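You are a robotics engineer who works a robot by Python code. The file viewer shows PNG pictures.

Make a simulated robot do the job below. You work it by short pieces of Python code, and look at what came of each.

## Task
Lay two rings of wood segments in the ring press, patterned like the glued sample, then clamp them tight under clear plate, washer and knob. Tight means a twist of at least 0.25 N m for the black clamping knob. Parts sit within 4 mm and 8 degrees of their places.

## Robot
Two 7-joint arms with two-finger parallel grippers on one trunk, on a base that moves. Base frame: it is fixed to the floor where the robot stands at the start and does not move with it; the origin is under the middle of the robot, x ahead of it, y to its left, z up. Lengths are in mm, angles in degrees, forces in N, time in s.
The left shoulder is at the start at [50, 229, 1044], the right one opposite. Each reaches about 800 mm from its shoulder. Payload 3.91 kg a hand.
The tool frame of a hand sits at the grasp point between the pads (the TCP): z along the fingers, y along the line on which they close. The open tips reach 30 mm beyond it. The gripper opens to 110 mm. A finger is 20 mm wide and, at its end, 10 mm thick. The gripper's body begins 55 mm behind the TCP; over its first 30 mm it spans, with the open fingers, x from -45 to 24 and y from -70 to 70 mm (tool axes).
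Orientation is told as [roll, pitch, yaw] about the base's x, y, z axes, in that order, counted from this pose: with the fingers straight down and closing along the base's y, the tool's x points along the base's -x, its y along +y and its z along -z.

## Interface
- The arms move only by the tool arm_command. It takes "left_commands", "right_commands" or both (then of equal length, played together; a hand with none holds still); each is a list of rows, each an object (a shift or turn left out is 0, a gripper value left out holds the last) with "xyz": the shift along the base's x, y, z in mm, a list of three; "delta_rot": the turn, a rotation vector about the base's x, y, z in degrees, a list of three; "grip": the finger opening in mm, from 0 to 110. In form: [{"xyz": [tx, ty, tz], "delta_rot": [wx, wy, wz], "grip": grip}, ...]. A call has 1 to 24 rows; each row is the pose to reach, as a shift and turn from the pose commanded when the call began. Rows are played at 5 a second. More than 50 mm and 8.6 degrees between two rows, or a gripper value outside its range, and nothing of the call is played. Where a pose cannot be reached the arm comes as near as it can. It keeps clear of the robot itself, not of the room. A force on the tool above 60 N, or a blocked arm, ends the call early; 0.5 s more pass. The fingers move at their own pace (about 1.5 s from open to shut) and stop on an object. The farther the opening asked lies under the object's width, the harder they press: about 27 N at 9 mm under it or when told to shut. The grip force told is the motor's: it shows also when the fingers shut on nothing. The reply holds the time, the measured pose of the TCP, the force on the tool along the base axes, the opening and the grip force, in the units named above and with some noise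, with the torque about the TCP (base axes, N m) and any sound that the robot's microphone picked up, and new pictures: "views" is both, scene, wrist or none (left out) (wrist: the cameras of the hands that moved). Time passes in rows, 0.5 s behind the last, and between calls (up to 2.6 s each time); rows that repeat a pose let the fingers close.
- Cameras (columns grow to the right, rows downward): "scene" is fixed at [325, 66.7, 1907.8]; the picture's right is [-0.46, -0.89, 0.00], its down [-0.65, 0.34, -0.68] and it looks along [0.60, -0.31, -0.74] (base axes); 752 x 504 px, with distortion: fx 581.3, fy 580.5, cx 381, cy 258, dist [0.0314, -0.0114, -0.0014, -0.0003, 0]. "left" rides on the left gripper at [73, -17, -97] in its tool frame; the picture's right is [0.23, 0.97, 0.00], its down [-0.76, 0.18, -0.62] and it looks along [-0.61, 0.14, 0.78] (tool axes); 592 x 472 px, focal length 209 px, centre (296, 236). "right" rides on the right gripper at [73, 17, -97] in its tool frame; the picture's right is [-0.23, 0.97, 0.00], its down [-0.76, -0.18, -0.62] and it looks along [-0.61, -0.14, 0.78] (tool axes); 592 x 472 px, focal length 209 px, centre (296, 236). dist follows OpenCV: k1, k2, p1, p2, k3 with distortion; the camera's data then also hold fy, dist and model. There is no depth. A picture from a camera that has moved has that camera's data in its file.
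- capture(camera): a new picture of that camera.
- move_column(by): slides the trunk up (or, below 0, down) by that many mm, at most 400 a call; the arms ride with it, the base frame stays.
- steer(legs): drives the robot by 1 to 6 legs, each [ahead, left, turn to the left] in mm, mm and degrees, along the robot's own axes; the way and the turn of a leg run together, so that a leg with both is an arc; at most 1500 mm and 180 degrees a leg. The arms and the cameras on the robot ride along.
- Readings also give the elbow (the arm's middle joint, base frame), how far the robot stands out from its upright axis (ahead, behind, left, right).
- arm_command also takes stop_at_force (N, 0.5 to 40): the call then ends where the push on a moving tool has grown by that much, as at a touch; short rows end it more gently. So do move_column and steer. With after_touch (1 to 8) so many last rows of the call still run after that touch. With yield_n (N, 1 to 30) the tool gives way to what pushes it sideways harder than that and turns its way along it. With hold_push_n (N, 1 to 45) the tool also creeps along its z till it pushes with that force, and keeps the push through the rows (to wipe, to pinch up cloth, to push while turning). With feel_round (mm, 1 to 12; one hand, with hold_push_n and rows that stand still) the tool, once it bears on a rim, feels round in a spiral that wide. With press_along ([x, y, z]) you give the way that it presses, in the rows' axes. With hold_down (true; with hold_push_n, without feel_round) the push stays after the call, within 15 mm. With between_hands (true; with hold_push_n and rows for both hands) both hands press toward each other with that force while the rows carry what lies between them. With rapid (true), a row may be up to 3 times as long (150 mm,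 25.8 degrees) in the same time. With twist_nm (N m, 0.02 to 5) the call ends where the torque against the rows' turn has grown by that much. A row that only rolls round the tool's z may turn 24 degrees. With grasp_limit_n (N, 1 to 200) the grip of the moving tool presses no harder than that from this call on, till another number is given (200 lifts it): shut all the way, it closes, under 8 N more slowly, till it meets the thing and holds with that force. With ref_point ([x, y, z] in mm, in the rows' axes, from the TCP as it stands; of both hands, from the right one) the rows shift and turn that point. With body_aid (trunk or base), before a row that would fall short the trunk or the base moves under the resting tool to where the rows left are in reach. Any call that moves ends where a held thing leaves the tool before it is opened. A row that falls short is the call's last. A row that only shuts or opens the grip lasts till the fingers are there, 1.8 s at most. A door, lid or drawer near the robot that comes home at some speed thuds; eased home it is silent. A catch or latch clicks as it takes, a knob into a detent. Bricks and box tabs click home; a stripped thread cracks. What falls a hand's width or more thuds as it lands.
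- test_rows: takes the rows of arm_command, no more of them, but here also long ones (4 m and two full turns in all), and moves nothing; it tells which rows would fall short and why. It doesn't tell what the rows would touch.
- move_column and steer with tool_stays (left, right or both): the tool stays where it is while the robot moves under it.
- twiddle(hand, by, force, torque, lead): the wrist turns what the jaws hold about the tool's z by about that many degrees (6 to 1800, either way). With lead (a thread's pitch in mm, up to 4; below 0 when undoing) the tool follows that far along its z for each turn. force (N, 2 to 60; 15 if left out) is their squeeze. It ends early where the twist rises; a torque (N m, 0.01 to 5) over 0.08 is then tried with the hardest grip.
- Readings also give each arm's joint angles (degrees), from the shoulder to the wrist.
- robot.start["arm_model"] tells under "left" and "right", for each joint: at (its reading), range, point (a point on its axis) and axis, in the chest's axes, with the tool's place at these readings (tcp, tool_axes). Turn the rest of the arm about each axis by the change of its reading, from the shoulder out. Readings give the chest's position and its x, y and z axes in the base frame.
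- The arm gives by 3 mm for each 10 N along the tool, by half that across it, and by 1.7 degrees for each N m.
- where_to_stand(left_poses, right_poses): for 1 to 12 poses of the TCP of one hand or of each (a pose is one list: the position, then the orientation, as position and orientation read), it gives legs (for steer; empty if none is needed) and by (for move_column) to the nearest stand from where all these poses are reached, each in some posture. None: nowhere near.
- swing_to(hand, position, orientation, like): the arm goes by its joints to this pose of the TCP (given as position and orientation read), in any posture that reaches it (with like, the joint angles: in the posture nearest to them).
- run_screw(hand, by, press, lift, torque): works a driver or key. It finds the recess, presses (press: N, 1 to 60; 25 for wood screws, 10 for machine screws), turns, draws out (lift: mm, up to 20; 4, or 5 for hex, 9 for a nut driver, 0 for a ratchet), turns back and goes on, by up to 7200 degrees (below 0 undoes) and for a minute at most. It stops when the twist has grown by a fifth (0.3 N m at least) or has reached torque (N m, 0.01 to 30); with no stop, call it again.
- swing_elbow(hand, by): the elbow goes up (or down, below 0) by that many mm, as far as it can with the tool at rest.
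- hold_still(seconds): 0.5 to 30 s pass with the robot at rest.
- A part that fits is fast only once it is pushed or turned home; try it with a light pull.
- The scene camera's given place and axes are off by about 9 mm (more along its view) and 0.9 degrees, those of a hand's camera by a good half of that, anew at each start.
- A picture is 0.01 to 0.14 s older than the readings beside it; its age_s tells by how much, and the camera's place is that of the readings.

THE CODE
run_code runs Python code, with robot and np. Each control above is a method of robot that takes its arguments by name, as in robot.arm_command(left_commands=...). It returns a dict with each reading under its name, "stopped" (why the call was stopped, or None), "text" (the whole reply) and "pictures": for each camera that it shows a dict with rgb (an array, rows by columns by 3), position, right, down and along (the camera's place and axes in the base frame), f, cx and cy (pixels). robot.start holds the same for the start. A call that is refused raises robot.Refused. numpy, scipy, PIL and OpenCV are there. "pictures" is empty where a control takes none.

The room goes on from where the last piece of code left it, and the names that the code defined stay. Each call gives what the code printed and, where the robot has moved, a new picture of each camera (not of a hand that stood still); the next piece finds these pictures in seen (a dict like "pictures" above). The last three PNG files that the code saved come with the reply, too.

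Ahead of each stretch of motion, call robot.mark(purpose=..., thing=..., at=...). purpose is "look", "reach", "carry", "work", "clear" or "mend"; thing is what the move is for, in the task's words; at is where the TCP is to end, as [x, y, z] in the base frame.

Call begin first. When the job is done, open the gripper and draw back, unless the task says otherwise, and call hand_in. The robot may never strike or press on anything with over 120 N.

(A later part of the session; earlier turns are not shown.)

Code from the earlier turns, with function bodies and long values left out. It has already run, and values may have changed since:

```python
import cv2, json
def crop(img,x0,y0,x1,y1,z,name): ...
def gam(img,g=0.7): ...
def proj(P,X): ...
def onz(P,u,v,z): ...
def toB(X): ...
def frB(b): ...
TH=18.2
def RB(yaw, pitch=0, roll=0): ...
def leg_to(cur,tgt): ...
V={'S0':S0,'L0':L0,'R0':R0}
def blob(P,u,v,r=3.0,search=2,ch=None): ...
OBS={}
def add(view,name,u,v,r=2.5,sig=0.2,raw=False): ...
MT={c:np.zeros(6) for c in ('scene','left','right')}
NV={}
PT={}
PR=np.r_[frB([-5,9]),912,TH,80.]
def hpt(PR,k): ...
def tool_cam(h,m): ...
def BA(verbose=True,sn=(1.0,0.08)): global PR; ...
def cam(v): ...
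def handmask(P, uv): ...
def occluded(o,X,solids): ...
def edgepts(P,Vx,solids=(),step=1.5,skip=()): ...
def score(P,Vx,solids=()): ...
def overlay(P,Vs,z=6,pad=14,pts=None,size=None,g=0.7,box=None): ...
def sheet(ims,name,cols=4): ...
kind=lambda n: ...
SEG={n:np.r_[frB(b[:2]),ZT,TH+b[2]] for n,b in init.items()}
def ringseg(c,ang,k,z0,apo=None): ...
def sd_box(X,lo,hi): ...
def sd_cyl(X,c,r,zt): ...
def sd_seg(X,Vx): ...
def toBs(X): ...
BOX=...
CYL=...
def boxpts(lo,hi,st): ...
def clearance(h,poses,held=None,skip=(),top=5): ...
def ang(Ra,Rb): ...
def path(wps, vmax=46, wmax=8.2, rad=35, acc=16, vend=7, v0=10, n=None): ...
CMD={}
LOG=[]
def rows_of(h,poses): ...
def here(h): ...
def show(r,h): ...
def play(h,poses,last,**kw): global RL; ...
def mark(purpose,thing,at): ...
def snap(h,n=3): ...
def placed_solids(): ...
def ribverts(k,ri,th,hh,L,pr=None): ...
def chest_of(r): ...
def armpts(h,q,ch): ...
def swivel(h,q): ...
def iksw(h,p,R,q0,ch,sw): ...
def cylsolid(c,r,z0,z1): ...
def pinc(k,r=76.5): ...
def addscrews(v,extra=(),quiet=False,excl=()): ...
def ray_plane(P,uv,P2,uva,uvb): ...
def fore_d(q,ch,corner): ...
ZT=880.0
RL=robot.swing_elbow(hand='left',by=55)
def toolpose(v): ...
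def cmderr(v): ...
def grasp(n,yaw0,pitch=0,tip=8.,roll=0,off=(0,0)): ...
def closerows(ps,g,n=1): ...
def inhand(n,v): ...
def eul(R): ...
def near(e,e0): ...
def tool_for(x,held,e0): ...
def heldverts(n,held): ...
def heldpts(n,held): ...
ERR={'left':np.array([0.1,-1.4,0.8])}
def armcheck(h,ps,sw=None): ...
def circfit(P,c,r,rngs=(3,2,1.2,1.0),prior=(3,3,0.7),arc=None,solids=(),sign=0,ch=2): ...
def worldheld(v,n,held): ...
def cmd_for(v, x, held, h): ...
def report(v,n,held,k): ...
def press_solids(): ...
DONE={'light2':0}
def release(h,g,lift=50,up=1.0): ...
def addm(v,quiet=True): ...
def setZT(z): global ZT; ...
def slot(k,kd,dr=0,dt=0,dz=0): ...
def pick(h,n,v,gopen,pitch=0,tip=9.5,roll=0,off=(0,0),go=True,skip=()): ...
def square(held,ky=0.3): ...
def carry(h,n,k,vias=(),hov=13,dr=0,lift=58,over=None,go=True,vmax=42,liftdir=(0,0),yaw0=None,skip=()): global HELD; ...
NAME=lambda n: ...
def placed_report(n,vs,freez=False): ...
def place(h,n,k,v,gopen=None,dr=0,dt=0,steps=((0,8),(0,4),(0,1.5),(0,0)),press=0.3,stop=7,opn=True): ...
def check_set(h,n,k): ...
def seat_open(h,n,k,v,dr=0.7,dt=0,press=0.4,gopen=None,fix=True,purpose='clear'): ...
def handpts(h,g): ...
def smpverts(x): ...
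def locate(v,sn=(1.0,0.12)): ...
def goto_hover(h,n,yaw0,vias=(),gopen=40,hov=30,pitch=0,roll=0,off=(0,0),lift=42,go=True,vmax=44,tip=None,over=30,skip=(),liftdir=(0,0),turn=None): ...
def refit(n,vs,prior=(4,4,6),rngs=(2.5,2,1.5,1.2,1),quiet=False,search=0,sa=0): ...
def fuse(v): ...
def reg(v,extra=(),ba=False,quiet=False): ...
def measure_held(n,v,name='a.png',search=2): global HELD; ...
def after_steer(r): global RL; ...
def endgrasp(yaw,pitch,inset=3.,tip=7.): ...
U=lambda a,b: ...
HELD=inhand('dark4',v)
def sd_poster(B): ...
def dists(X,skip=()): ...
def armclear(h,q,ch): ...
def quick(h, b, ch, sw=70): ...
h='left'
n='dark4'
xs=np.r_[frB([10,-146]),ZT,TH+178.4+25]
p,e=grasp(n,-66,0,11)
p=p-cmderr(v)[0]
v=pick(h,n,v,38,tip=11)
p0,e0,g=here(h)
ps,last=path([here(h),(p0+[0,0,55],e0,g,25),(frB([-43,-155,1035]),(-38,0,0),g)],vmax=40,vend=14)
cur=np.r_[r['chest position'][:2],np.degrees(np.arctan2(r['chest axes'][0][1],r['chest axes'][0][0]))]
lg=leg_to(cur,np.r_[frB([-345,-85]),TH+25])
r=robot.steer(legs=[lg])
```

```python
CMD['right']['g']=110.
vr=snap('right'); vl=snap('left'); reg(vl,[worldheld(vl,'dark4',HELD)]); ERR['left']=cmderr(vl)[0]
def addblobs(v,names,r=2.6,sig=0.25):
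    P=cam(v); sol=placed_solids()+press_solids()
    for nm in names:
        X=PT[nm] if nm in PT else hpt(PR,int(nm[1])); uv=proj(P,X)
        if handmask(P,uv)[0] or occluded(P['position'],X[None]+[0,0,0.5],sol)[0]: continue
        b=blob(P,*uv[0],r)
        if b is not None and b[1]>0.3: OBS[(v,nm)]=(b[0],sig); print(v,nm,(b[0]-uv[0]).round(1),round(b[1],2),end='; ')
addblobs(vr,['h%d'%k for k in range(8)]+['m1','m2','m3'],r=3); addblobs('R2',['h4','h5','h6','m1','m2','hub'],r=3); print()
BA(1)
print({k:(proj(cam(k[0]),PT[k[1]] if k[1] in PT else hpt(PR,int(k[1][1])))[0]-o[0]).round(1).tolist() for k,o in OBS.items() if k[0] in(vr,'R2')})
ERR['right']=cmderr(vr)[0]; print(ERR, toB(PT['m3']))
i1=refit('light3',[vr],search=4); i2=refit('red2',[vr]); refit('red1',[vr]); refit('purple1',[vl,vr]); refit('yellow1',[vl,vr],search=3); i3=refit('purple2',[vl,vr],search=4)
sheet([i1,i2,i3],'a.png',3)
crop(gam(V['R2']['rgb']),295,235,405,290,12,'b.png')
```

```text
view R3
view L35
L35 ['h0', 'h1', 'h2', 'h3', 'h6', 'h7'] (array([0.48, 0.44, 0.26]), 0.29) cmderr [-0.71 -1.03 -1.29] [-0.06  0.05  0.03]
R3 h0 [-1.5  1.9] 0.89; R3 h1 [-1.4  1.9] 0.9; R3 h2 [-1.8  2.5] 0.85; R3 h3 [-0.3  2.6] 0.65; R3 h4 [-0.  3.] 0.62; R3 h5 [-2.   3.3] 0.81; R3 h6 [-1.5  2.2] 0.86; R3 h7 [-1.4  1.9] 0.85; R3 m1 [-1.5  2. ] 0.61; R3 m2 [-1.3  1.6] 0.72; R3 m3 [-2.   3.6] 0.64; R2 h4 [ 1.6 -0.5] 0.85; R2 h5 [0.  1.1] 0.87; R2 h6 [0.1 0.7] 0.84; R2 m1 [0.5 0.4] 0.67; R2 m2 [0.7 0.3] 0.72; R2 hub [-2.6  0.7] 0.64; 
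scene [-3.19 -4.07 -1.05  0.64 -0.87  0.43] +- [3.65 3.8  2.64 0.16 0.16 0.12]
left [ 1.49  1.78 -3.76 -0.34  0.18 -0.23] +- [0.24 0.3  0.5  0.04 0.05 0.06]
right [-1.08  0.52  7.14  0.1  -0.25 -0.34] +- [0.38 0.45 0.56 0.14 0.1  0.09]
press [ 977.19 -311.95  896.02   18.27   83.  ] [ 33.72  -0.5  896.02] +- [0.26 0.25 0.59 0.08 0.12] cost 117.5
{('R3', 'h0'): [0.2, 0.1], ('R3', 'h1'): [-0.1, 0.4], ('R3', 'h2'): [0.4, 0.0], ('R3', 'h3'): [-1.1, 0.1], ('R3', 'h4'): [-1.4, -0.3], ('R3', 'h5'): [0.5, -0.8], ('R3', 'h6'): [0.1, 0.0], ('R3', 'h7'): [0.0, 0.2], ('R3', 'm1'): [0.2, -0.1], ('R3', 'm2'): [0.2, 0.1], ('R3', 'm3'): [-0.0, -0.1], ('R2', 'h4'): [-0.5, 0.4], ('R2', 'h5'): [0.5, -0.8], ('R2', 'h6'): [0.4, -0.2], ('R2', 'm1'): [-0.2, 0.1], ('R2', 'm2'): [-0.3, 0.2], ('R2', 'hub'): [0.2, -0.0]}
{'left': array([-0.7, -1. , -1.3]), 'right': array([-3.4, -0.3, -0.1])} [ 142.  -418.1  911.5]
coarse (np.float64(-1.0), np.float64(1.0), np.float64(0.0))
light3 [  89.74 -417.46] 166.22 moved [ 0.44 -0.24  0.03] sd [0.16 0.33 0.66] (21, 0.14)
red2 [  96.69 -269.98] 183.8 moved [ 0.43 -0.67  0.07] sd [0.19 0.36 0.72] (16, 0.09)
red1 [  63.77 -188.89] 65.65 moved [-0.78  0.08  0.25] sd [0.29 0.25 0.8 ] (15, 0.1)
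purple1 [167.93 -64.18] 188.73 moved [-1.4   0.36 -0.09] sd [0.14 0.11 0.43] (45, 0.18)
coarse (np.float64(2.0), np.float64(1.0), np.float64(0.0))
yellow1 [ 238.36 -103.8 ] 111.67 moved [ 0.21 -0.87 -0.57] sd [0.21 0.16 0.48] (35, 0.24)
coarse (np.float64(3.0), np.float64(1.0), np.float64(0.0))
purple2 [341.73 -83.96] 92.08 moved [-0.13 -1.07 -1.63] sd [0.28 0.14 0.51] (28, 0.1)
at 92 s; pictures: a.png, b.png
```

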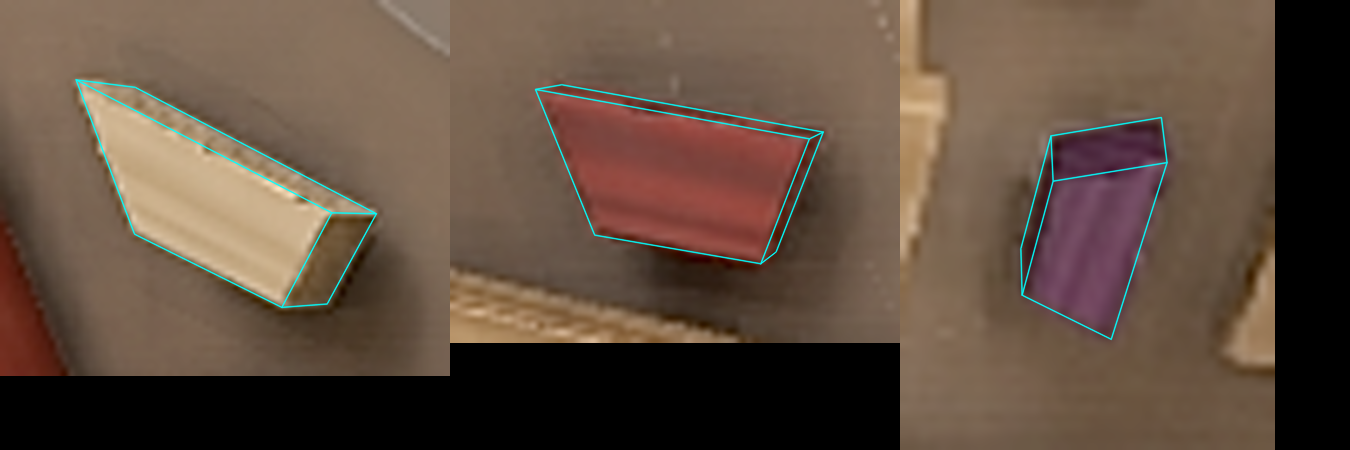

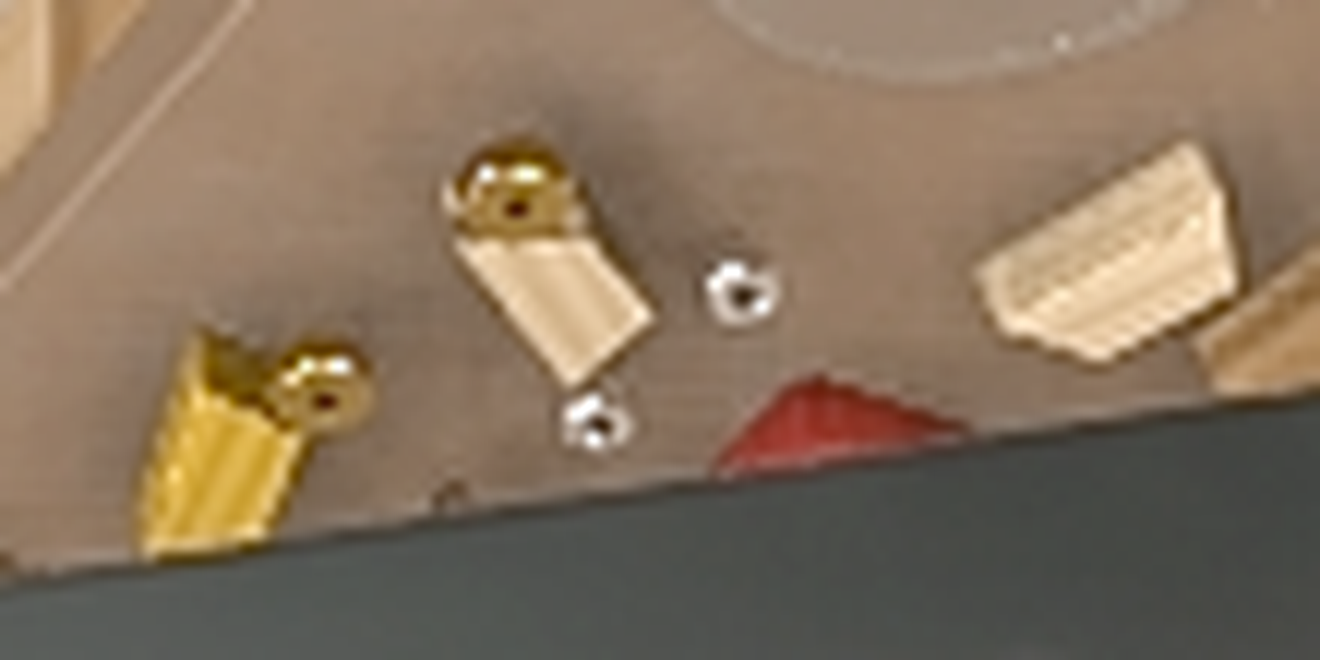

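```python
for k in[('R3','h3'),('R3','h4'),('R3','h5'),('R2','h4'),('R2','h5')]: OBS.pop(k)
def resid():
    return {k:(proj(cam(k[0]),PT[k[1]] if k[1] in PT else hpt(PR,int(k[1][1])))[0]-o[0]) for k,o in OBS.items()}
BA(1); E=resid(); print({k:e.round(2).tolist() for k,e in E.items() if np.abs(e).max()>0.33})
with np.printoptions(precision=2):
    for w in sorted(NV,key=lambda k:(k[0],int(k[1:]))):
        if any(a==w for a,b in OBS): print(w,NV[w],end=' | ')
print(); print(tool_cam('left',MT['left'])['position'],tool_cam('right',MT['right'])['position'])
```

```text
scene [-2.9  -4.3  -0.01  0.62 -0.87  0.48] +- [3.63 3.79 2.67 0.16 0.16 0.12]
left [ 1.51  1.71 -3.53 -0.34  0.16 -0.2 ] +- [0.24 0.3  0.5  0.04 0.05 0.06]
right [-1.07  1.42  7.29  0.43 -0.27 -0.25] +- [0.39 0.46 0.56 0.15 0.1  0.09]
press [ 977.19 -311.94  895.93   18.24   82.92] [ 33.72  -0.49 895.93] +- [0.26 0.25 0.58 0.08 0.12] cost 83.0
{('L0', 'hub'): [0.24, -1.19], ('L5', 'h4'): [0.35, 0.05], ('L6', 'h4'): [0.46, 0.06]}
L0 [-0.63  0.32 -2.03  0.18  0.3  -0.02] | L1 [-0.88  0.68  0.59  0.04  0.02  0.02] | L2 [-0.75 -0.31 -1.47 -0.01  0.01  0.03] | L3 [-0.7   0.56 -0.07 -0.04 -0.   -0.05] | L4 [ 0.87 -0.09 -0.57  0.   -0.01 -0.04] | L5 [ 0.48 -0.71  0.07 -0.04 -0.05 -0.03] | L6 [-0.18  0.84 -0.28  0.03 -0.02  0.04] | L7 [ 0.73  0.39 -0.14  0.   -0.03 -0.05] | L8 [-0.28  0.52 -0.04  0.01  0.    0.01] | L9 [ 0.06 -0.32 -0.63 -0.01 -0.02 -0.04] | L10 [ 0.51  0.23  1.22 -0.02  0.    0.02] | L11 [ 0.41  0.2   0.01 -0.02 -0.01  0.  ] | L12 [ 0.84 -0.82 -0.04 -0.02 -0.03 -0.03] | L13 [ 0.56 -0.15 -0.26 -0.    0.    0.04] | L14 [ 0.08 -1.46  1.29 -0.03 -0.04  0.04] | L15 [ 0.11 -1.47  1.3  -0.03 -0.03  0.05] | L16 [ 1.26 -0.75  0.12 -0.05 -0.02 -0.02] | L17 [-0.02  0.25  0.18 -0.01 -0.02  0.03] | L18 [ 0.24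  0.25 -0.03  0.   -0.    0.  ] | L19 [-0.21 -1.17  0.1   0.01  0.01  0.02] | L20 [-0.65  0.68  0.31  0.02  0.01 -0.04] | L21 [-0.21  0.62  0.21  0.    0.01 -0.05] | L24 [ 0.7  -0.22  0.15 -0.01 -0.01  0.  ] | L25 [ 0.75 -0.18  1.45 -0.08 -0.02  0.02] | L26 [ 0.26  0.73 -1.17  0.02 -0.03 -0.03] | L30 [-0.61 -0.43  0.38 -0.01  0.02  0.  ] | L31 [-0.55 -0.    0.52  0.01 -0.02  0.02] | L32 [ 0.17 -0.38 -0.68 -0.02 -0.   -0.  ] | L33 [ 0.24  1.7   0.32  0.03 -0.01  0.17] | L34 [ 0.66  0.27  0.17  0.   -0.01 -0.02] | L35 [-1.08 -0.33 -0.09 -0.    0.02 -0.02] | R1 [-0.53 -0.18 -0.27 -0.03  0.01  0.02] | R2 [-0.06 -0.06  0.   -0.01  0.03 -0.02] | R3 [-2.36  0.55 -0.96  0.01  0.06  0.03] | 
[  74.2  -15.7 -100.8] [ 67.7  14.7 -92.2]
at 92 s; pictures: none, as the robot has not moved
```

```python
setZT(PR[2]-17.1)
for m,k in DONE.items(): SEG[m]=slot(k,kind(m),*{'light2':(-0.15,0.05),'dark3':(-0.6,1.0),'dark2':(0.15,0.5),'light1':(0.5,0.6),'dark1':(0.45,0.45)}[m])
SEG['dark4']=np.r_[frB([8.9,-146.1]),ZT,TH+202.6]; refit('dark4',['L34'],search=2); HELD=square(inhand('dark4','L34'),0.6); SEG.pop('dark4'); print(HELD[0])
for m in('light2','light1','dark1'): placed_report(m,[vl,vr])
ERR['left']=cmderr(vl)[0]; ERR['right']=cmderr(vr)[0]; print(ERR); refit('light3',[vr])
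def play2(psl,lastl,psr,lastr,**kw):
    global RL
    N=max(len(psl),len(psr)); psl=psl+[psl[-1]]*(N-len(psl)); psr=psr+[psr[-1]]*(N-len(psr))
    a=dict(left_commands=rows_of('left',psl),right_commands=rows_of('right',psr))
    if kw.pop('test',False): print(robot.test_rows(**a)['text']); return
    r=robot.arm_command(**a,**kw); RL=r
    for h,l in(('left',lastl),('right',lastr)):
        CMD[h]=dict(p=np.array(l[:3]),e=np.array(l[3:6]),g=float(l[6])); LOG.append((h,dict(CMD[h]),{k:v for k,v in r.items() if k!='pictures'})); show(r,h)
    return r
pr,er=grasp('light3',-104,0,11); pr=pr-ERR['right']
psr,lastr=path([here('right'),(frB([55,-290,1150]),(-25,0,0),70,70),(frB([62,-415,1050]),(-95,0,0),36,50),(pr+[0,0,55],er,36,20),(pr+[0,0,30],er,36)])
pl,el=tool_for(slot(7,'lo',dz=21,dr=2.5),HELD,[60,0,0]); pl=pl-ERR['left']; g=CMD['left']['g']
psl,lastl=path([here('left'),(frB([92,20,1020]),(55,0,0),g,40),(pl+[0,0,22],el,g,15),(pl,el,g)],n=len(psr))
print(len(psr),er,clearance('right',psr),armcheck('right',psr)); print(len(psl),el,clearance('left',psl,heldpts('dark4',HELD),skip=('bench',)),armcheck('left',psl))
def handgap(psl,psr):
    from scipy.spatial import cKDTree
    return min(cKDTree(handpts('left',c)@b.T+a).query(handpts('right',f)@e.T+d)[0].min() for (a,b,c),(d,e,f) in zip(psl,psr))
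print('hand gap',handgap(psl,psr)); play2(psl,lastl,psr,lastr,test=True)
```

```text
coarse (np.float64(0.0), np.float64(0.0), np.float64(0.0))
dark4 [   9.07 -146.22] 202.95 moved [ 0.2  -0.06  0.35] sd [0.15 0.26 0.66] (21, 0.06)
[-0.5  0.2 39.9]
light2 slot 0 dr,dt,dz,da [-0.12  0.08  0.    0.4 ] sd [0.16 0.13 0.01 0.81] (40, 0.11)
light1 slot 1 dr,dt,dz,da [ 0.72  0.9  -0.    0.35] sd [0.17 0.09 0.01 0.44] (33, 0.05)
dark1 slot 6 dr,dt,dz,da [0.76 0.28 0.   1.13] sd [0.15 0.15 0.01 0.59] (38, 0.17)
{'left': array([-0.6, -0.9, -1.2]), 'right': array([-2.1,  0.3, -0.1])}
light3 [  89.22 -417.37] 166.19 moved [-0.52 -0.08 -0.03] sd [0.16 0.34 0.63] (21, 0.1)
20 [-103.8    0.     0. ] [('mbase', (7.7, 19)), ('light3', (21.3, 19)), ('m3', (22.4, 18)), ('tray', (28.0, 19)), ('m2', (35.1, 18))] ('arm', {'fore': ('m3', 57), 'elbow': ('m3', 243), 'upper': ('m3', 259)}, 'ikerr', 0, 'q end', array([  94.,  109., -115.,  119., -102.,   72.,  -38.]), 'sw', 79)
20 [67.5 -0.   0. ] [('pins', (2.5, 19)), ('light2', (4.1, 19)), ('dark1', (4.7, 19)), ('press', (23.1, 19)), ('rod', (26.6, 15))] ('arm', {'fore': ('card', 94), 'elbow': ('card', 190), 'upper': ('card', 208)}, 'ikerr', 0, 'q end', array([  88.,  -10., -108.,   72.,   94.,  -73.,  124.]), 'sw', 77)
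hand gap 127.4520230911072
every row is in reach
at 92 s; pictures: scene
```

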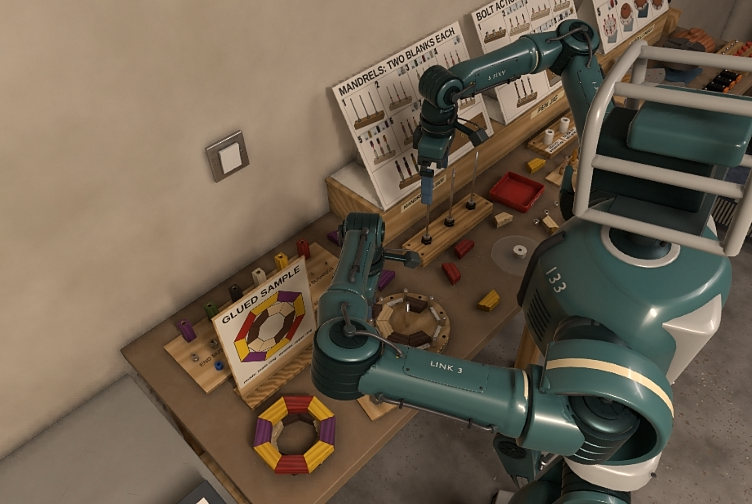

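```python
psr,lastr=path([here('right'),(frB([55,-290,1150]),(-25,0,0),70,70),(frB([62,-415,1050]),(-95,0,0),36,50),(pr+[0,0,60],er,36,20),(pr+[0,0,35],er,36)])
psr=[(a,b,36.) for a,b,c in psr]
psl,lastl=path([here('left'),(frB([92,20,1020]),(55,0,0),g,40),(pl+[0,0,22],el,g,15),(pl,el,g)],n=len(psr))
mark('carry','dark wood segment',pl-[0,0,21])
play2(psl,lastl,psr,lastr)
h='left'; n='dark4'; v=snap(h); V[v]['held']=worldheld(v,n,HELD); reg(v,[V[v]['held']]); report(v,n,HELD,7)
i1=placed_report('dark1',[v]); i2=overlay(cam(v),[worldheld(v,n,HELD)],size=450,pad=12); sheet([i1,i2],'a.png',2)
```

```text
t 96.3 stop None B [ 83.3 -20.3 959.7] d [0.6 0.1 0.8] rpy [-0.1  0.1 67.7] F [0.8, 0.2, -0.5] open 23.0 gf 26.9 q [88.5, -9.6, -107.4, 72.3, 94.0, -73.1, 123.6] elbow [ -98.3  208.8 1236.4] chest z 1247.9
   >> left joints allow a turn about the tool's z of: [290.0, -50.0]
   >> right joints allow a turn about the tool's z of: [230.0, -130.0]
t 96.3 stop None B [  90.5 -418.5  955. ] d [-0.5 -0.4  0. ] rpy [   0.1   -0.3 -103.7] F [0.3, 0.3, -0.4] open 35.8 gf 0.1 q [103.4, 110.8, -120.6, 119.5, -103.4, 77.0, -39.3] elbow [-154.1 -574.8 1221.8] chest z 1247.9
   >> left joints allow a turn about the tool's z of: [290.0, -50.0]
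   >> right joints allow a turn about the tool's z of: [230.0, -130.0]
view L36
L36 ['h3', 'h4', 'h5', 'h6', 'h7'] (array([0.29, 0.32, 0.26]), 0.28) cmderr [ 0.22 -0.55 -1.3 ] [-0.2  -0.03  0.04]
dark4 dr,dt,dz [ 3.31  0.29 20.9 ] rot [-0.2  -0.05  0.04] cmderr [ 0.22 -0.55 -1.3 ]
dark1 slot 6 dr,dt,dz,da [ 0.92  0.47  0.   -0.29] sd [0.14 0.14 0.01 0.53] (29, 0.13)
at 96 s; pictures: scene, right, left, a.png
```

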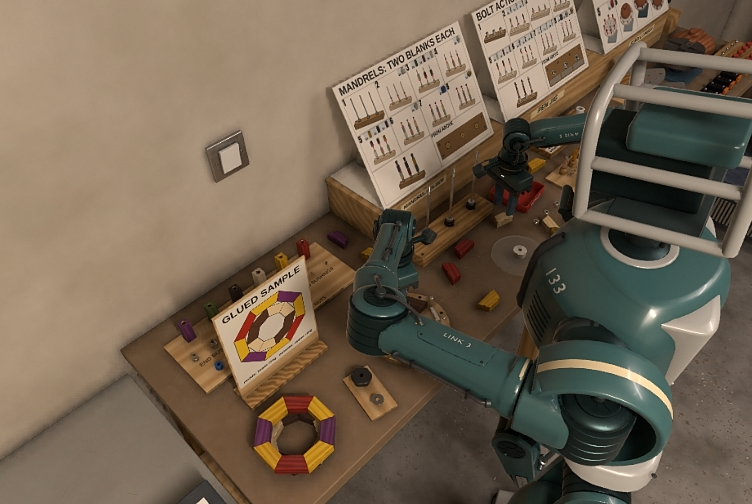

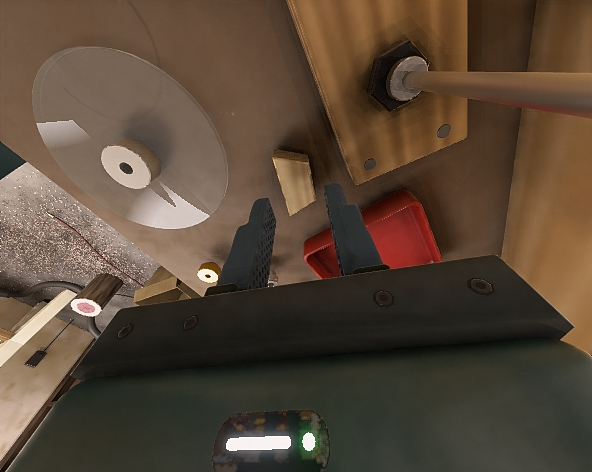

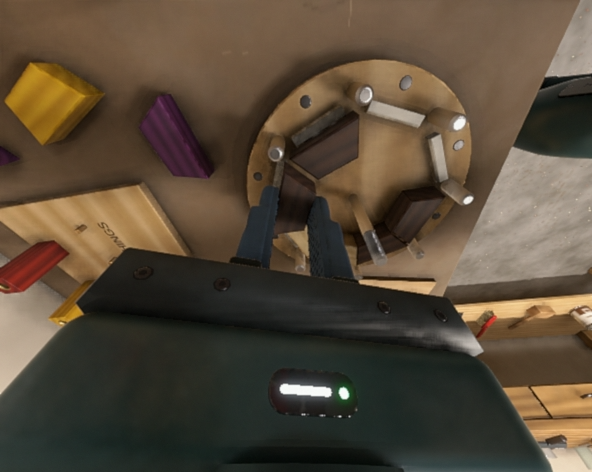

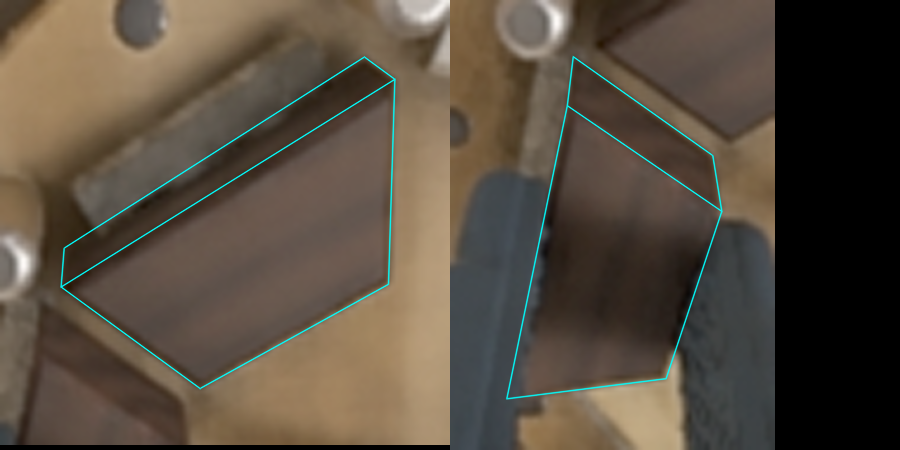

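```python
INS=((2.7,16),(2.6,11.5),(1.7,8.5),(0.9,6),(0.7,3),(0.7,1.2),(0.7,0))
r=place(h,n,7,v,dt=0.15,steps=INS,opn=False,press=0.4)
v=check_set(h,n,7)
i2=overlay(cam(v),[worldheld(v,n,HELD)],size=600,pad=25); sheet([i2],'a.png')
```

```text
t 98.0 stop None B [ 79.9 -18.3 937.8] d [-0.7  1.1  0.2] rpy [ 0.   0.2 67.7] F [0.0, 0.0, -0.4] open 23.0 gf 27.0 q [86.6, -9.9, -109.4, 71.6, 92.9, -71.0, 123.7] elbow [ -93.7  206.9 1222.8] chest z 1248.2
   >> left joints allow a turn about the tool's z of: [290.0, -50.0]
view L37
L37 ['h0', 'h6', 'h7', 'h4', 'h5'] (array([0.26, 0.28, 0.21]), 0.43) cmderr [-0.21 -0.75 -0.91] [-0.46 -0.1   0.05]
dark4 dr,dt,dz [ 0.34 -0.26 -0.01] rot [-0.25 -0.09  0.01] cmderr [-0.21 -0.75 -0.91]
at 98 s; pictures: scene, left, a.png
```

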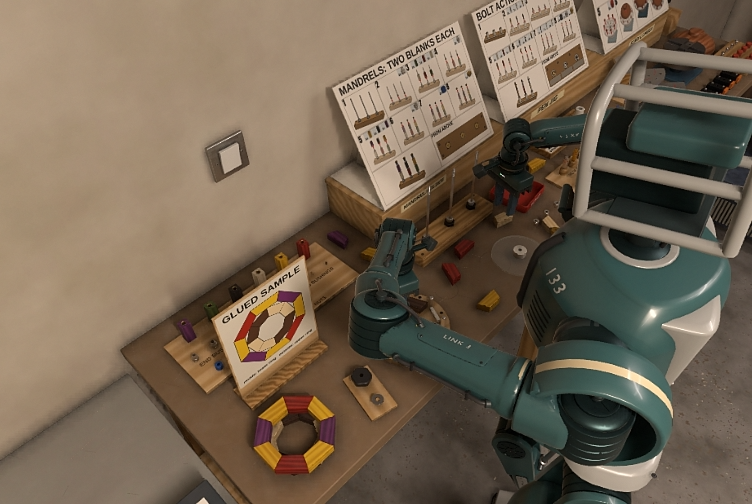

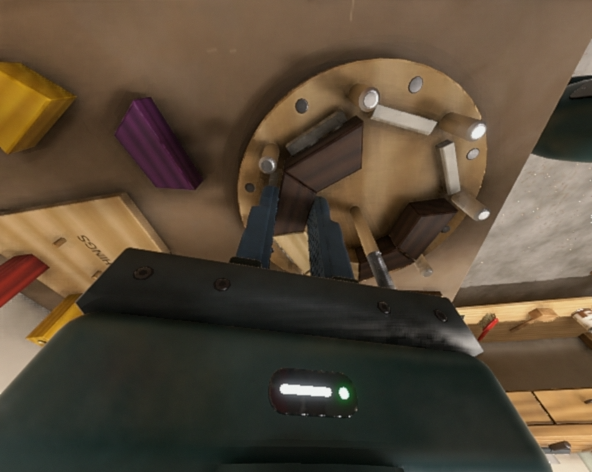

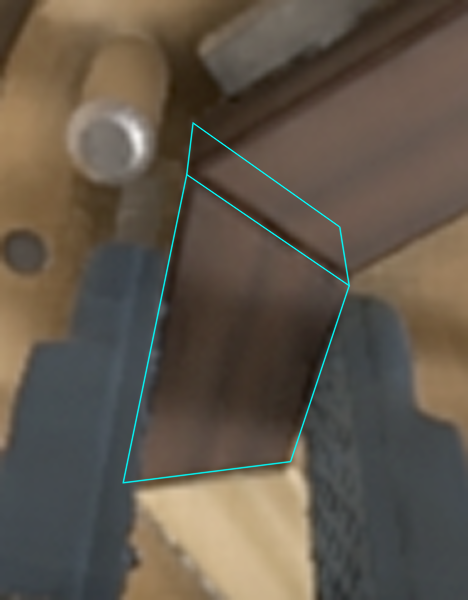

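```python
w=seat_open('left','dark4',7,v,fix=False,dr=0.35,dt=-0.2)
vr=snap('right',4); P=cam(vr)
def addcirc(v,nm,r,sign=1,sig=0.25):
    P=cam(v); f=circfit(P,PT[nm],r,sign=sign,prior=(3,3,0.4),rngs=(4,3,1.5,1.2,1.0),solids=placed_solids())
    if f is None: print(nm,'unseen'); return
    print(nm,(f[0]-np.r_[PT[nm][:2],0]).round(2),np.round(f[1:],2))
    if f[2]>0.85 and f[1]<0.3: OBS[(v,nm)]=(proj(P,np.r_[f[0][:2],PT[nm][2]])[0],sig)
PT['m4']=frB([186.5,-418.5,911.3])
add('S0','m4',310+655/4,150+180/4,r=2,sig=0.4); addblobs('R3',['m4'],r=3); print()
addcirc(vr,'m3',3.6); addcirc(vr,'m4',3.6); addcirc(vr,'hub',4.5,sign=0)
OBS.pop(('L0','hub'))
BA(1); print({k:e.round(2).tolist() for k,e in resid().items() if k[0]==vr or np.abs(e).max()>0.45})
print({k:toB(p) for k,p in PT.items()},cmderr(vr))
setZT(PR[2]-17.1)
im=refit('light3',[vr],search=3)
sheet([im,overlay(cam(vr),[],pts=np.array([PT['m3'],PT['m4'],PT['hub']]),box=(90,110,470,300),z=3)],'a.png',1)
```

```text
t 98.6 stop None B [ 79.9 -18.3 937.7] d [-0.7  1.1  0.1] rpy [ 0.   0.1 67.7] F [-1.0, 0.8, 0.4] open 32.6 gf 0.1 q [86.6, -9.9, -109.4, 71.6, 92.9, -71.0, 123.7] elbow [ -93.7  206.9 1222.8] chest z 1248.2
   >> left joints allow a turn about the tool's z of: [290.0, -50.0]
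view L38
L38 ['h0', 'h4', 'h5', 'h6', 'h7'] (array([0.27, 0.27, 0.2 ]), 0.48) cmderr [-0.18 -0.86 -1.08] [-0.4  -0.14  0.04]
view R4

m3 [ 1.3 -0.1  3.9] [ 0.1  1.  14.3]
m4 [-0.1 -0.   3.8] [ 0.1  1.  18.1]
hub [1.4 2.1 0.5] [0.2 1.  8.1]
scene [-1.13 -4.15  1.34  0.62 -0.94  0.57] +- [3.47 3.65 2.56 0.16 0.15 0.12]
left [ 1.52  1.57 -3.52 -0.36  0.13 -0.22] +- [0.23 0.3  0.47 0.04 0.05 0.06]
right [-0.99  1.67  7.38  0.5  -0.28 -0.31] +- [0.37 0.46 0.54 0.15 0.09 0.08]
press [ 977.01 -311.94  896.04   18.24   82.85] [ 33.55  -0.44 896.04] +- [0.23 0.23 0.55 0.08 0.12] cost 87.4
{('L1', 'm3'): [-0.63, 0.06], ('L6', 'h4'): [0.48, 0.06], ('L38', 'h5'): [0.04, 0.48], ('R4', 'm3'): [-0.03, -0.1], ('R4', 'm4'): [0.02, -0.01], ('R4', 'hub'): [0.02, 0.15]}
{'knob': array([  9.5, 159.6, 909.2]), 'hub': array([ -13.3, -347.1,  901.6]), 'm1': array([ 141.6, -171. ,  909.7]), 'm2': array([ 185.9, -171. ,  909.6]), 'm3': array([ 143.5, -421.8,  906.5]), 'm4': array([ 188.1, -421.2,  907.4])} (array([ 0.4, -0.4, -0.6]), array([-0.1, -0. ,  0.3]))
coarse (np.float64(2.0), np.float64(0.0), np.float64(0.0))
light3 [  90.92 -417.67] 166.56 moved [-0.29  0.25  0.37] sd [0.11 0.11 0.44] (25, 0.09)
at 99 s; pictures: scene, left, a.png
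```

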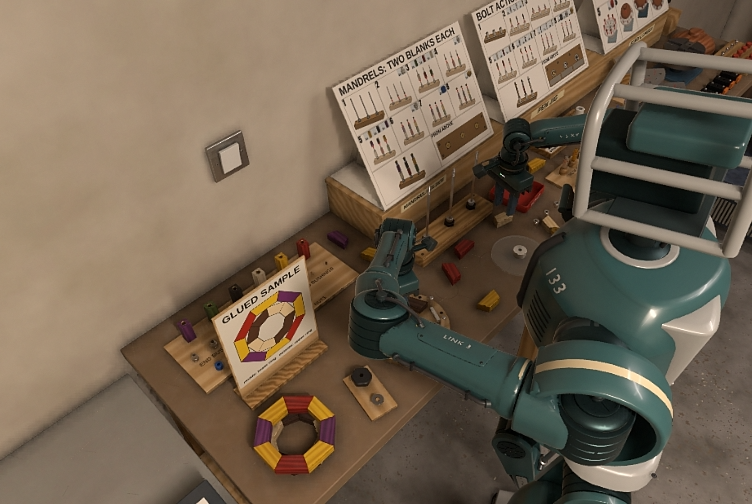

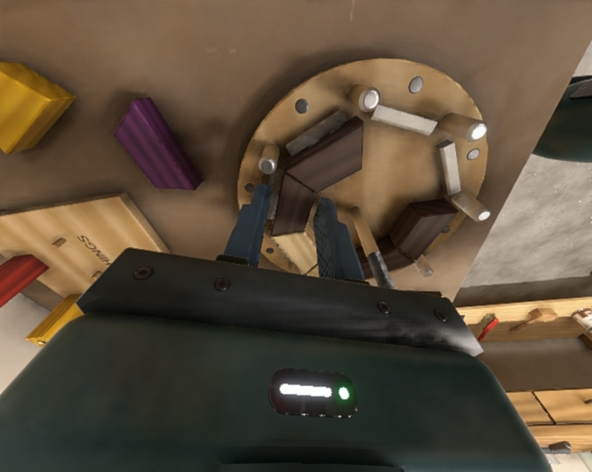

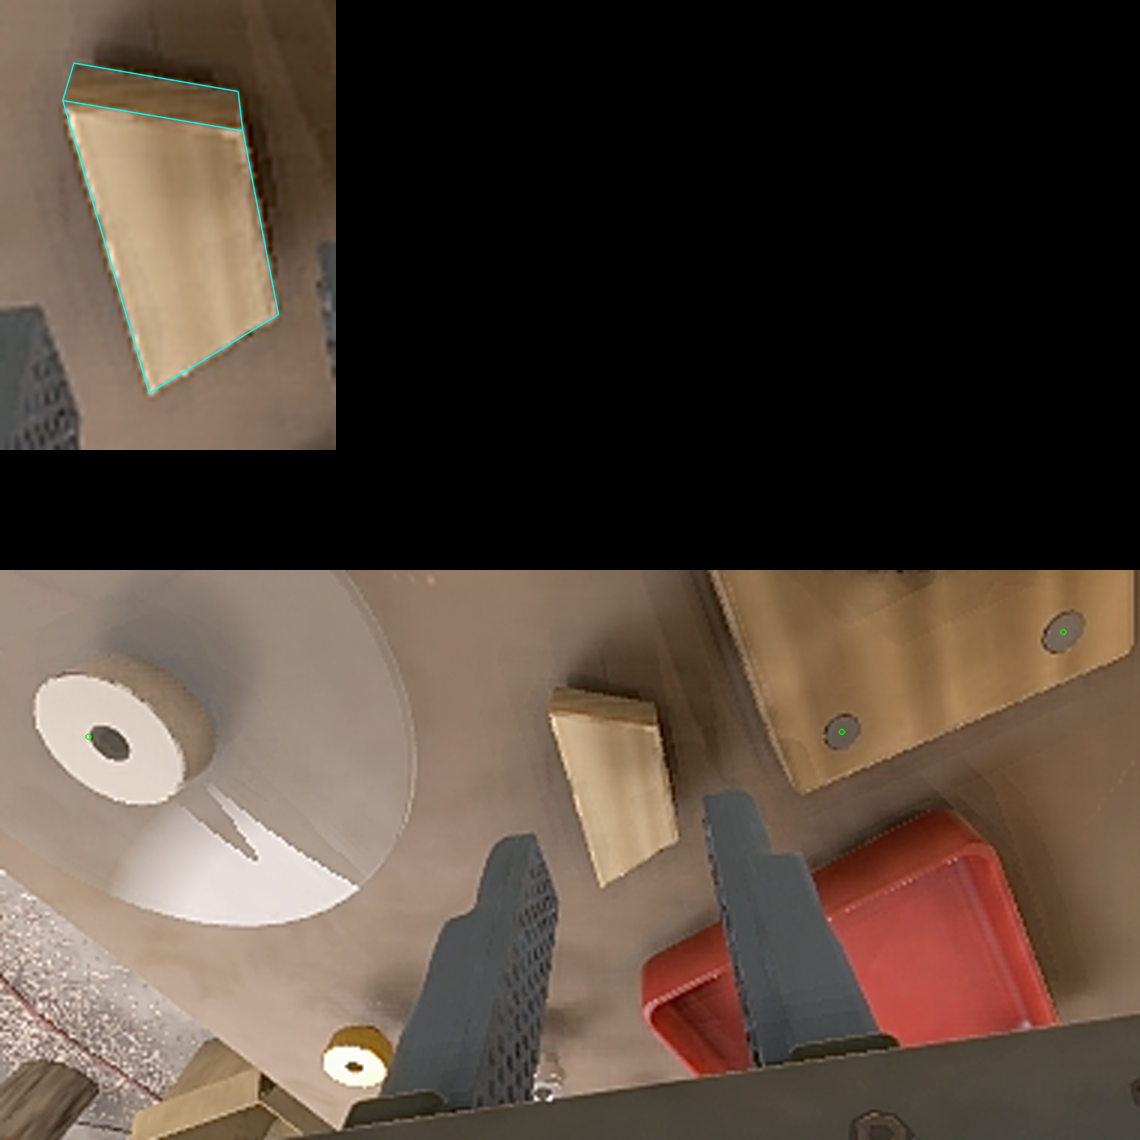

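```python
def handmask(P,uv):
    if 'hand' not in P: return np.zeros(len(uv),bool)
    key='hm2'
    if key not in P:
        h=P['hand']; H,W=P['rgb'].shape[:2]; m=np.zeros((H,W),np.uint8); C=tool_cam(h,MT[h]); g=P['read'][h+'_opening'] if 'read' in P else 110
        for sgn in(1,-1):
            for lo,hi in[((-9.5,g/2,7),(10,g/2+10.5,31.5)),((-9.5,g/2,-50),(10,g/2+15,7))]:
                q=proj(C,np.array([[x,y*sgn,z] for x in(lo[0],hi[0]) for y in(lo[1],hi[1]) for z in(lo[2],hi[2])]))
                cv2.fillConvexPoly(m,cv2.convexHull((q-0.5).round().astype(np.int32)),1)
        poly={'left':[(60,288),(108,235),(126,246),(448,293),(484,350),(560,472),(0,472),(0,385)],'right':[(75,375),(118,305),(135,297),(505,243),(540,268),(577,325),(592,360),(592,472),(10,472)]}[h]
        cv2.fillPoly(m,[np.array(poly,np.int32)],1); m=cv2.dilate(m,np.ones((3,3),np.uint8))>0
        V[[k for k in V if V[k]['rgb'] is P['rgb']][0]][key]=m; P[key]=m
    i=np.clip(uv[:,1].astype(int),0,471); j=np.clip(uv[:,0].astype(int),0,591)
    return P[key][i,j]
P=cam(vr); c=onz(P,126.7,167.7,907); f=circfit(P,c,4.3,prior=(1,1,1),rngs=(1.5,1.2,1)); print(f[0]-np.r_[c[:2],0],f[1:])
OBS[(vr,'hub')]=(proj(P,np.r_[f[0][:2],907])[0],0.3)
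BA(1); print({k:e.round(2).tolist() for k,e in resid().items() if k[0]==vr or np.abs(e).max()>0.45})
print({k:toB(p) for k,p in PT.items()},cmderr(vr))
setZT(PR[2]-17.1)
im=refit('light3',[vr],search=2)
P=cam(vr); handmask(P,np.zeros((1,2))); o=gam(P['rgb']).copy(); o[P['hm2']]//=2; o=cv2.resize(o[150:300,190:420],None,fx=4,fy=4)
sheet([im,o],'a.png',1)
print('mandrel base corner',toB(onz(P,90+805/3,110+(793-570)/3,909.7)),toB(onz(P,90+718/3,110,909.7)))
```

```text
[-0.1 -0.1  4.1] (0.08320546805847365, 1.0, 57.564308166503906)
scene [-0.23 -3.88  1.36  0.63 -0.98  0.55] +- [3.47 3.65 2.56 0.16 0.15 0.12]
left [ 1.49  1.59 -3.52 -0.36  0.14 -0.23] +- [0.23 0.3  0.47 0.04 0.05 0.06]
right [-1.22  1.64  7.24  0.5  -0.24 -0.26] +- [0.37 0.46 0.53 0.15 0.09 0.08]
press [ 977.06 -311.95  896.03   18.26   82.86] [ 33.59  -0.47 896.03] +- [0.23 0.23 0.55 0.08 0.12] cost 83.4
{('L6', 'h4'): [0.48, 0.06], ('L38', 'h5'): [0.04, 0.48], ('R4', 'm3'): [-0.04, 0.0], ('R4', 'm4'): [0.02, -0.01], ('R4', 'hub'): [-0.01, 0.02]}
{'knob': array([  9.5, 159.6, 909.2]), 'hub': array([ -12.3, -348.8,  899.7]), 'm1': array([ 141.8, -171. ,  909.6]), 'm2': array([ 186.1, -171.1,  909.5]), 'm3': array([ 142.9, -419.8,  908.5]), 'm4': array([ 187. , -419.2,  909.5])} (array([-0.2,  0.7, -0.5]), array([-0.1, -0. ,  0.3]))
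coarse (np.float64(-1.0), np.float64(1.0), np.float64(0.0))
light3 [  90.59 -416.32] 166.47 moved [ 0.26  0.18 -0.09] sd [0.12 0.12 0.47] (25, 0.11)
mandrel base corner [ 131.5 -429.4  909.7] [ 129.6 -378.4  909.7]
at 99 s; pictures: a.png
```

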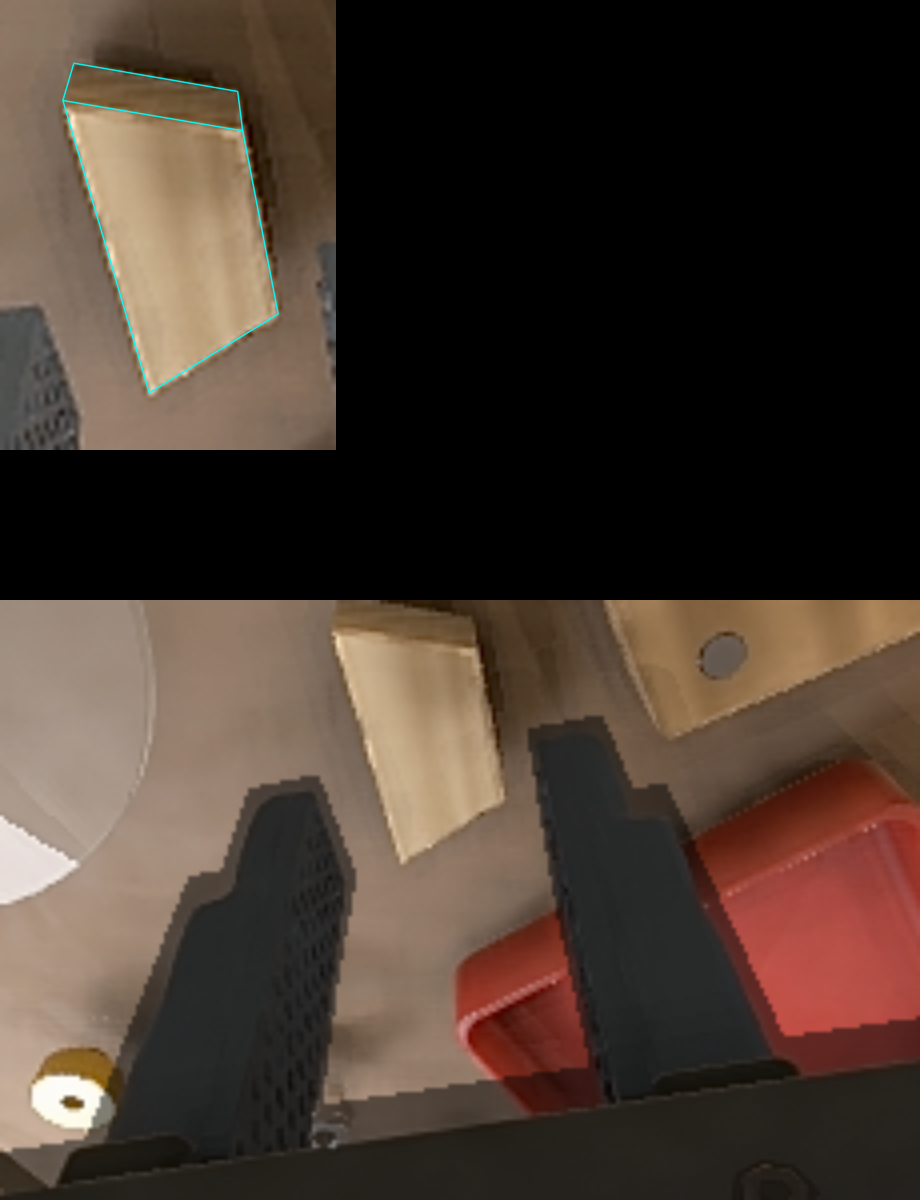

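```python
BOX['mbase']=((129,-432,800),(200,-158,910)); CYL['hub']=((-12.3,-348.8),17,901)
dp,dr=cmderr(vr); pr,er=grasp('light3',-104,0,11); pr=pr-dp-[0,0,0.3]; er=er-[dr[2],0,0]
psr,lastr=path([here('right'),(pr+[0,0,14],er,36,8),(pr,er,36)],vmax=22,vend=4)
print(clearance('right',[(a+dp,b,c) for a,b,c in psr]),armcheck('right',psr))
psr=psr+[(pr,RB(*er),36.)]+[(pr,RB(*er),13.)]*2; lastr[6]=13
p0,e0,g=here('left'); PARK=frB([-30,240,1080])
psl,lastl=path([here('left'),(p0+[0,0,50],e0,g,20),(frB([85,60,1040]),(50,0,0),g,50),(PARK,(10,0,0),g)])
print(len(psl),clearance('left',psl),armcheck('left',psl))
mark('reach','light wood segment',pr)
play2(psl,lastl,psr,lastr)
def reg(v,extra=(),ba=False,quiet=False):
    NV.pop(v,None); addscrews(v,extra,quiet=True); locate(v); addscrews(v,extra,quiet=True)
    P=cam(v)
    if v[0]=='R':
        for nm,r_,sg in[('m1',3.7,1),('m2',3.7,1),('m3',3.7,1),('m4',3.7,1),('hub',4.1,0)]:
            if nm not in PT or np.linalg.norm(PT[nm]-P['position'])>300 or (PT[nm]-P['position'])@P['along']<40: continue
            f=circfit(P,PT[nm],r_,sign=sg,prior=(3,3,0.15),rngs=(2.5,1.5,1.2,1.0),solids=placed_solids()+list(extra))
            if f is not None and f[2]>0.85 and f[1]<0.22 and f[3]>4 and abs(f[0][2]-r_)<0.45: OBS[(v,nm)]=(proj(P,np.r_[f[0][:2],PT[nm][2]])[0],0.3)
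            else: OBS.pop((v,nm),None)
    r=locate(v)
    if r is None: fuse(v)
    if ba: BA(1)
    if not quiet:
        with np.printoptions(precision=2): print(v,[n for w,n in OBS if w==v],r,'cmderr',*cmderr(v))
h='right'; n='light3'; v=snap(h,4); measure_held(n,v)
```

```text
[('mbase', (4.8, 3)), ('light3', (6.0, 3)), ('bench', (8.7, 3)), ('m3', (21.7, 3)), ('tray', (26.9, 3))] ('arm', {'fore': ('m3', 43), 'elbow': ('m3', 314), 'upper': ('m3', 313)}, 'ikerr', 0, 'q end', array([ 114.,  111., -134.,  117., -108.,   75.,  -40.]), 'sw', 85)
12 [('dark4', (4.2, 0)), ('light2', (7.5, 0)), ('dark1', (8.9, 0)), ('pins', (14.3, 0)), ('rod', (14.4, 0))] ('arm', {'fore': ('card', 97), 'elbow': ('card', 188), 'upper': ('card', 206)}, 'ikerr', 0, 'q end', array([ 108.,   42., -107.,  110.,  100.,  -81.,   50.]), 'sw', 76)
t 101.4 stop None B [ -30.9  240.7 1081.7] d [-1.   0.4  1.7] rpy [ 0.1 -0.3 10.1] F [0.3, 0.1, -0.1] open 32.6 gf 0.0 q [103.2, 42.8, -102.3, 110.8, 97.7, -83.5, 51.1] elbow [-268.2  418.9 1299.7] chest z 1250.5
   >> left joints allow a turn about the tool's z of: [220.0, -120.0]
   >> right joints allow a turn about the tool's z of: [210.0, -130.0]
t 101.4 stop None B [  89.6 -415.7  919.3] d [-1.3  1.  -0.8] rpy [   0.    -0.3 -103.7] F [0.2, 1.0, 0.7] open 22.7 gf 26.0 q [100.2, 107.3, -125.9, 116.9, -105.5, 68.5, -37.2] elbow [-138.2 -572.6 1227.5] chest z 1250.5
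   >> left joints allow a turn about the tool's z of: [220.0, -120.0]
   >> right joints allow a turn about the tool's z of: [210.0, -130.0]
view R5
R5 ['m3', 'm4', 'hub'] (array([0.33, 0.24, 0.17]), 0.15) cmderr [-0.66  1.64 -0.02] [-0.15  0.02  0.21]
coarse (np.float64(0.0), np.float64(-1.0), np.float64(0.0))
light3 [  89.9 -416.7] 166.38 moved [-0.14  0.46 -0.1 ] sd [0.12 0.11 0.37] (18, 0.11)
held [-1.37 -0.17 41.19] rot [-89.95  -0.03 179.85]
at 101 s; pictures: scene, right, left, a.png
```

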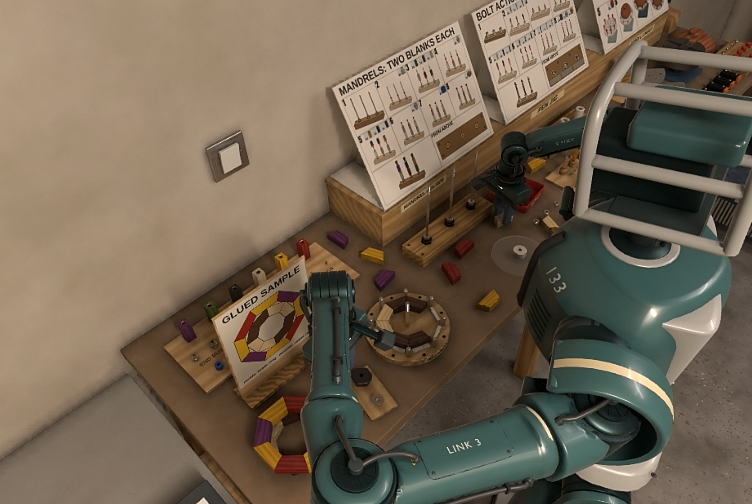

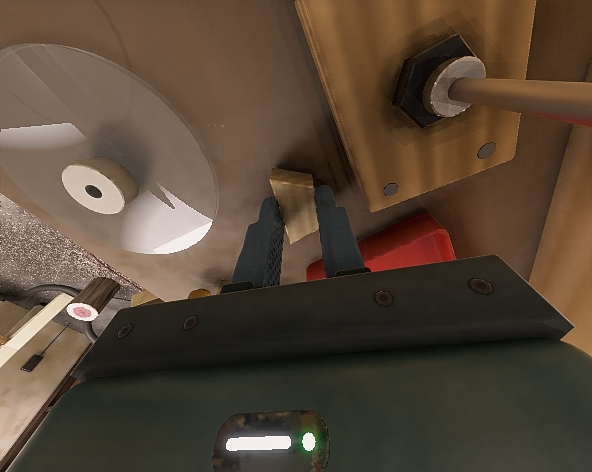

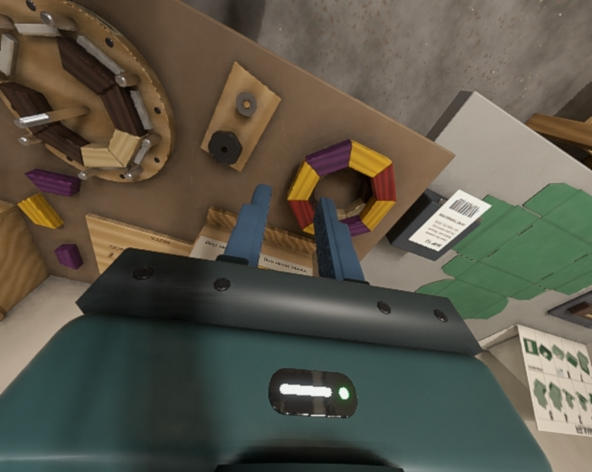

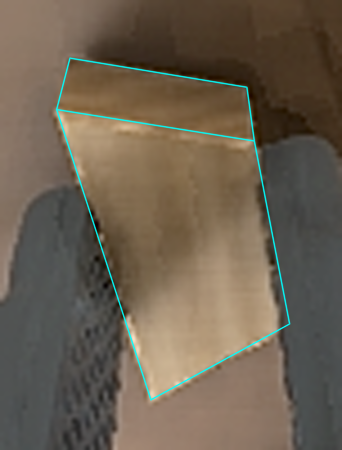

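```python
ERR['right']=np.array([-0.4,1.0,-0.2])
v=carry(h,n,4,vias=[(50,-320,1000),(5,-130,1000)],hov=21,dr=2.5,lift=60,liftdir=(-10,0))
V[v]['held']=worldheld(v,n,HELD)
i1=placed_report('dark3',[v]); i3=placed_report('dark2',[v]); i4=placed_report('light1',[v]); i2=overlay(cam(v),[worldheld(v,n,HELD)],size=450,pad=12); sheet([i1,i2,i3,i4],'a.png',2)
```

```text
15 to yaw [-67.4   0.2   0. ] [('dark3', (3.0, 14)), ('pins', (3.4, 14)), ('mbase', (20.8, 0)), ('tray', (21.1, 0)), ('press', (21.9, 14))] ('arm', {'fore': ('m3', 48), 'elbow': ('m2', 104), 'upper': ('m2', 122)}, 'ikerr', 0, 'q end', array([  91.,   29., -112.,  122., -101.,   71.,    8.]), 'sw', 78)
t 104.9 stop None B [-16.4 -19.9 959. ] d [-1.5 -0.2 -0.3] rpy [  0.   -0.1 -67.5] F [-1.0, 0.5, 0.4] open 22.7 gf 25.8 q [90.5, 29.5, -111.2, 122.3, -101.0, 72.3, 7.4] elbow [ 107.9 -273.3 1245.8] chest z 1249.1
   >> right joints allow a turn about the tool's z of: [170.0, -180.0]
view R6
R6 ['h0', 'h1', 'h2', 'h3', 'h4', 'h5'] (array([0.27, 0.28, 0.2 ]), 0.32) cmderr [-0.84  1.   -0.85] [-0.03  0.22 -0.05]
light3 dr,dt,dz [ 2.97 -0.37 20.35] rot [-0.12 -0.18 -0.05] cmderr [-0.84  1.   -0.85]
dark3 slot 3 dr,dt,dz,da [-0.7   0.99  0.   -0.33] sd [0.07 0.15 0.01 0.31] (38, 0.21)
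dark2 slot 2 dr,dt,dz,da [ 0.14 -0.63 -0.   -0.25] sd [0.08 0.08 0.01 0.31] (39, 0.13)
light1 slot 1 dr,dt,dz,da [ 0.68  0.49  0.   -0.17] sd [0.08 0.05 0.01 0.21] (36, 0.12)
at 105 s; pictures: scene, right, a.png
```

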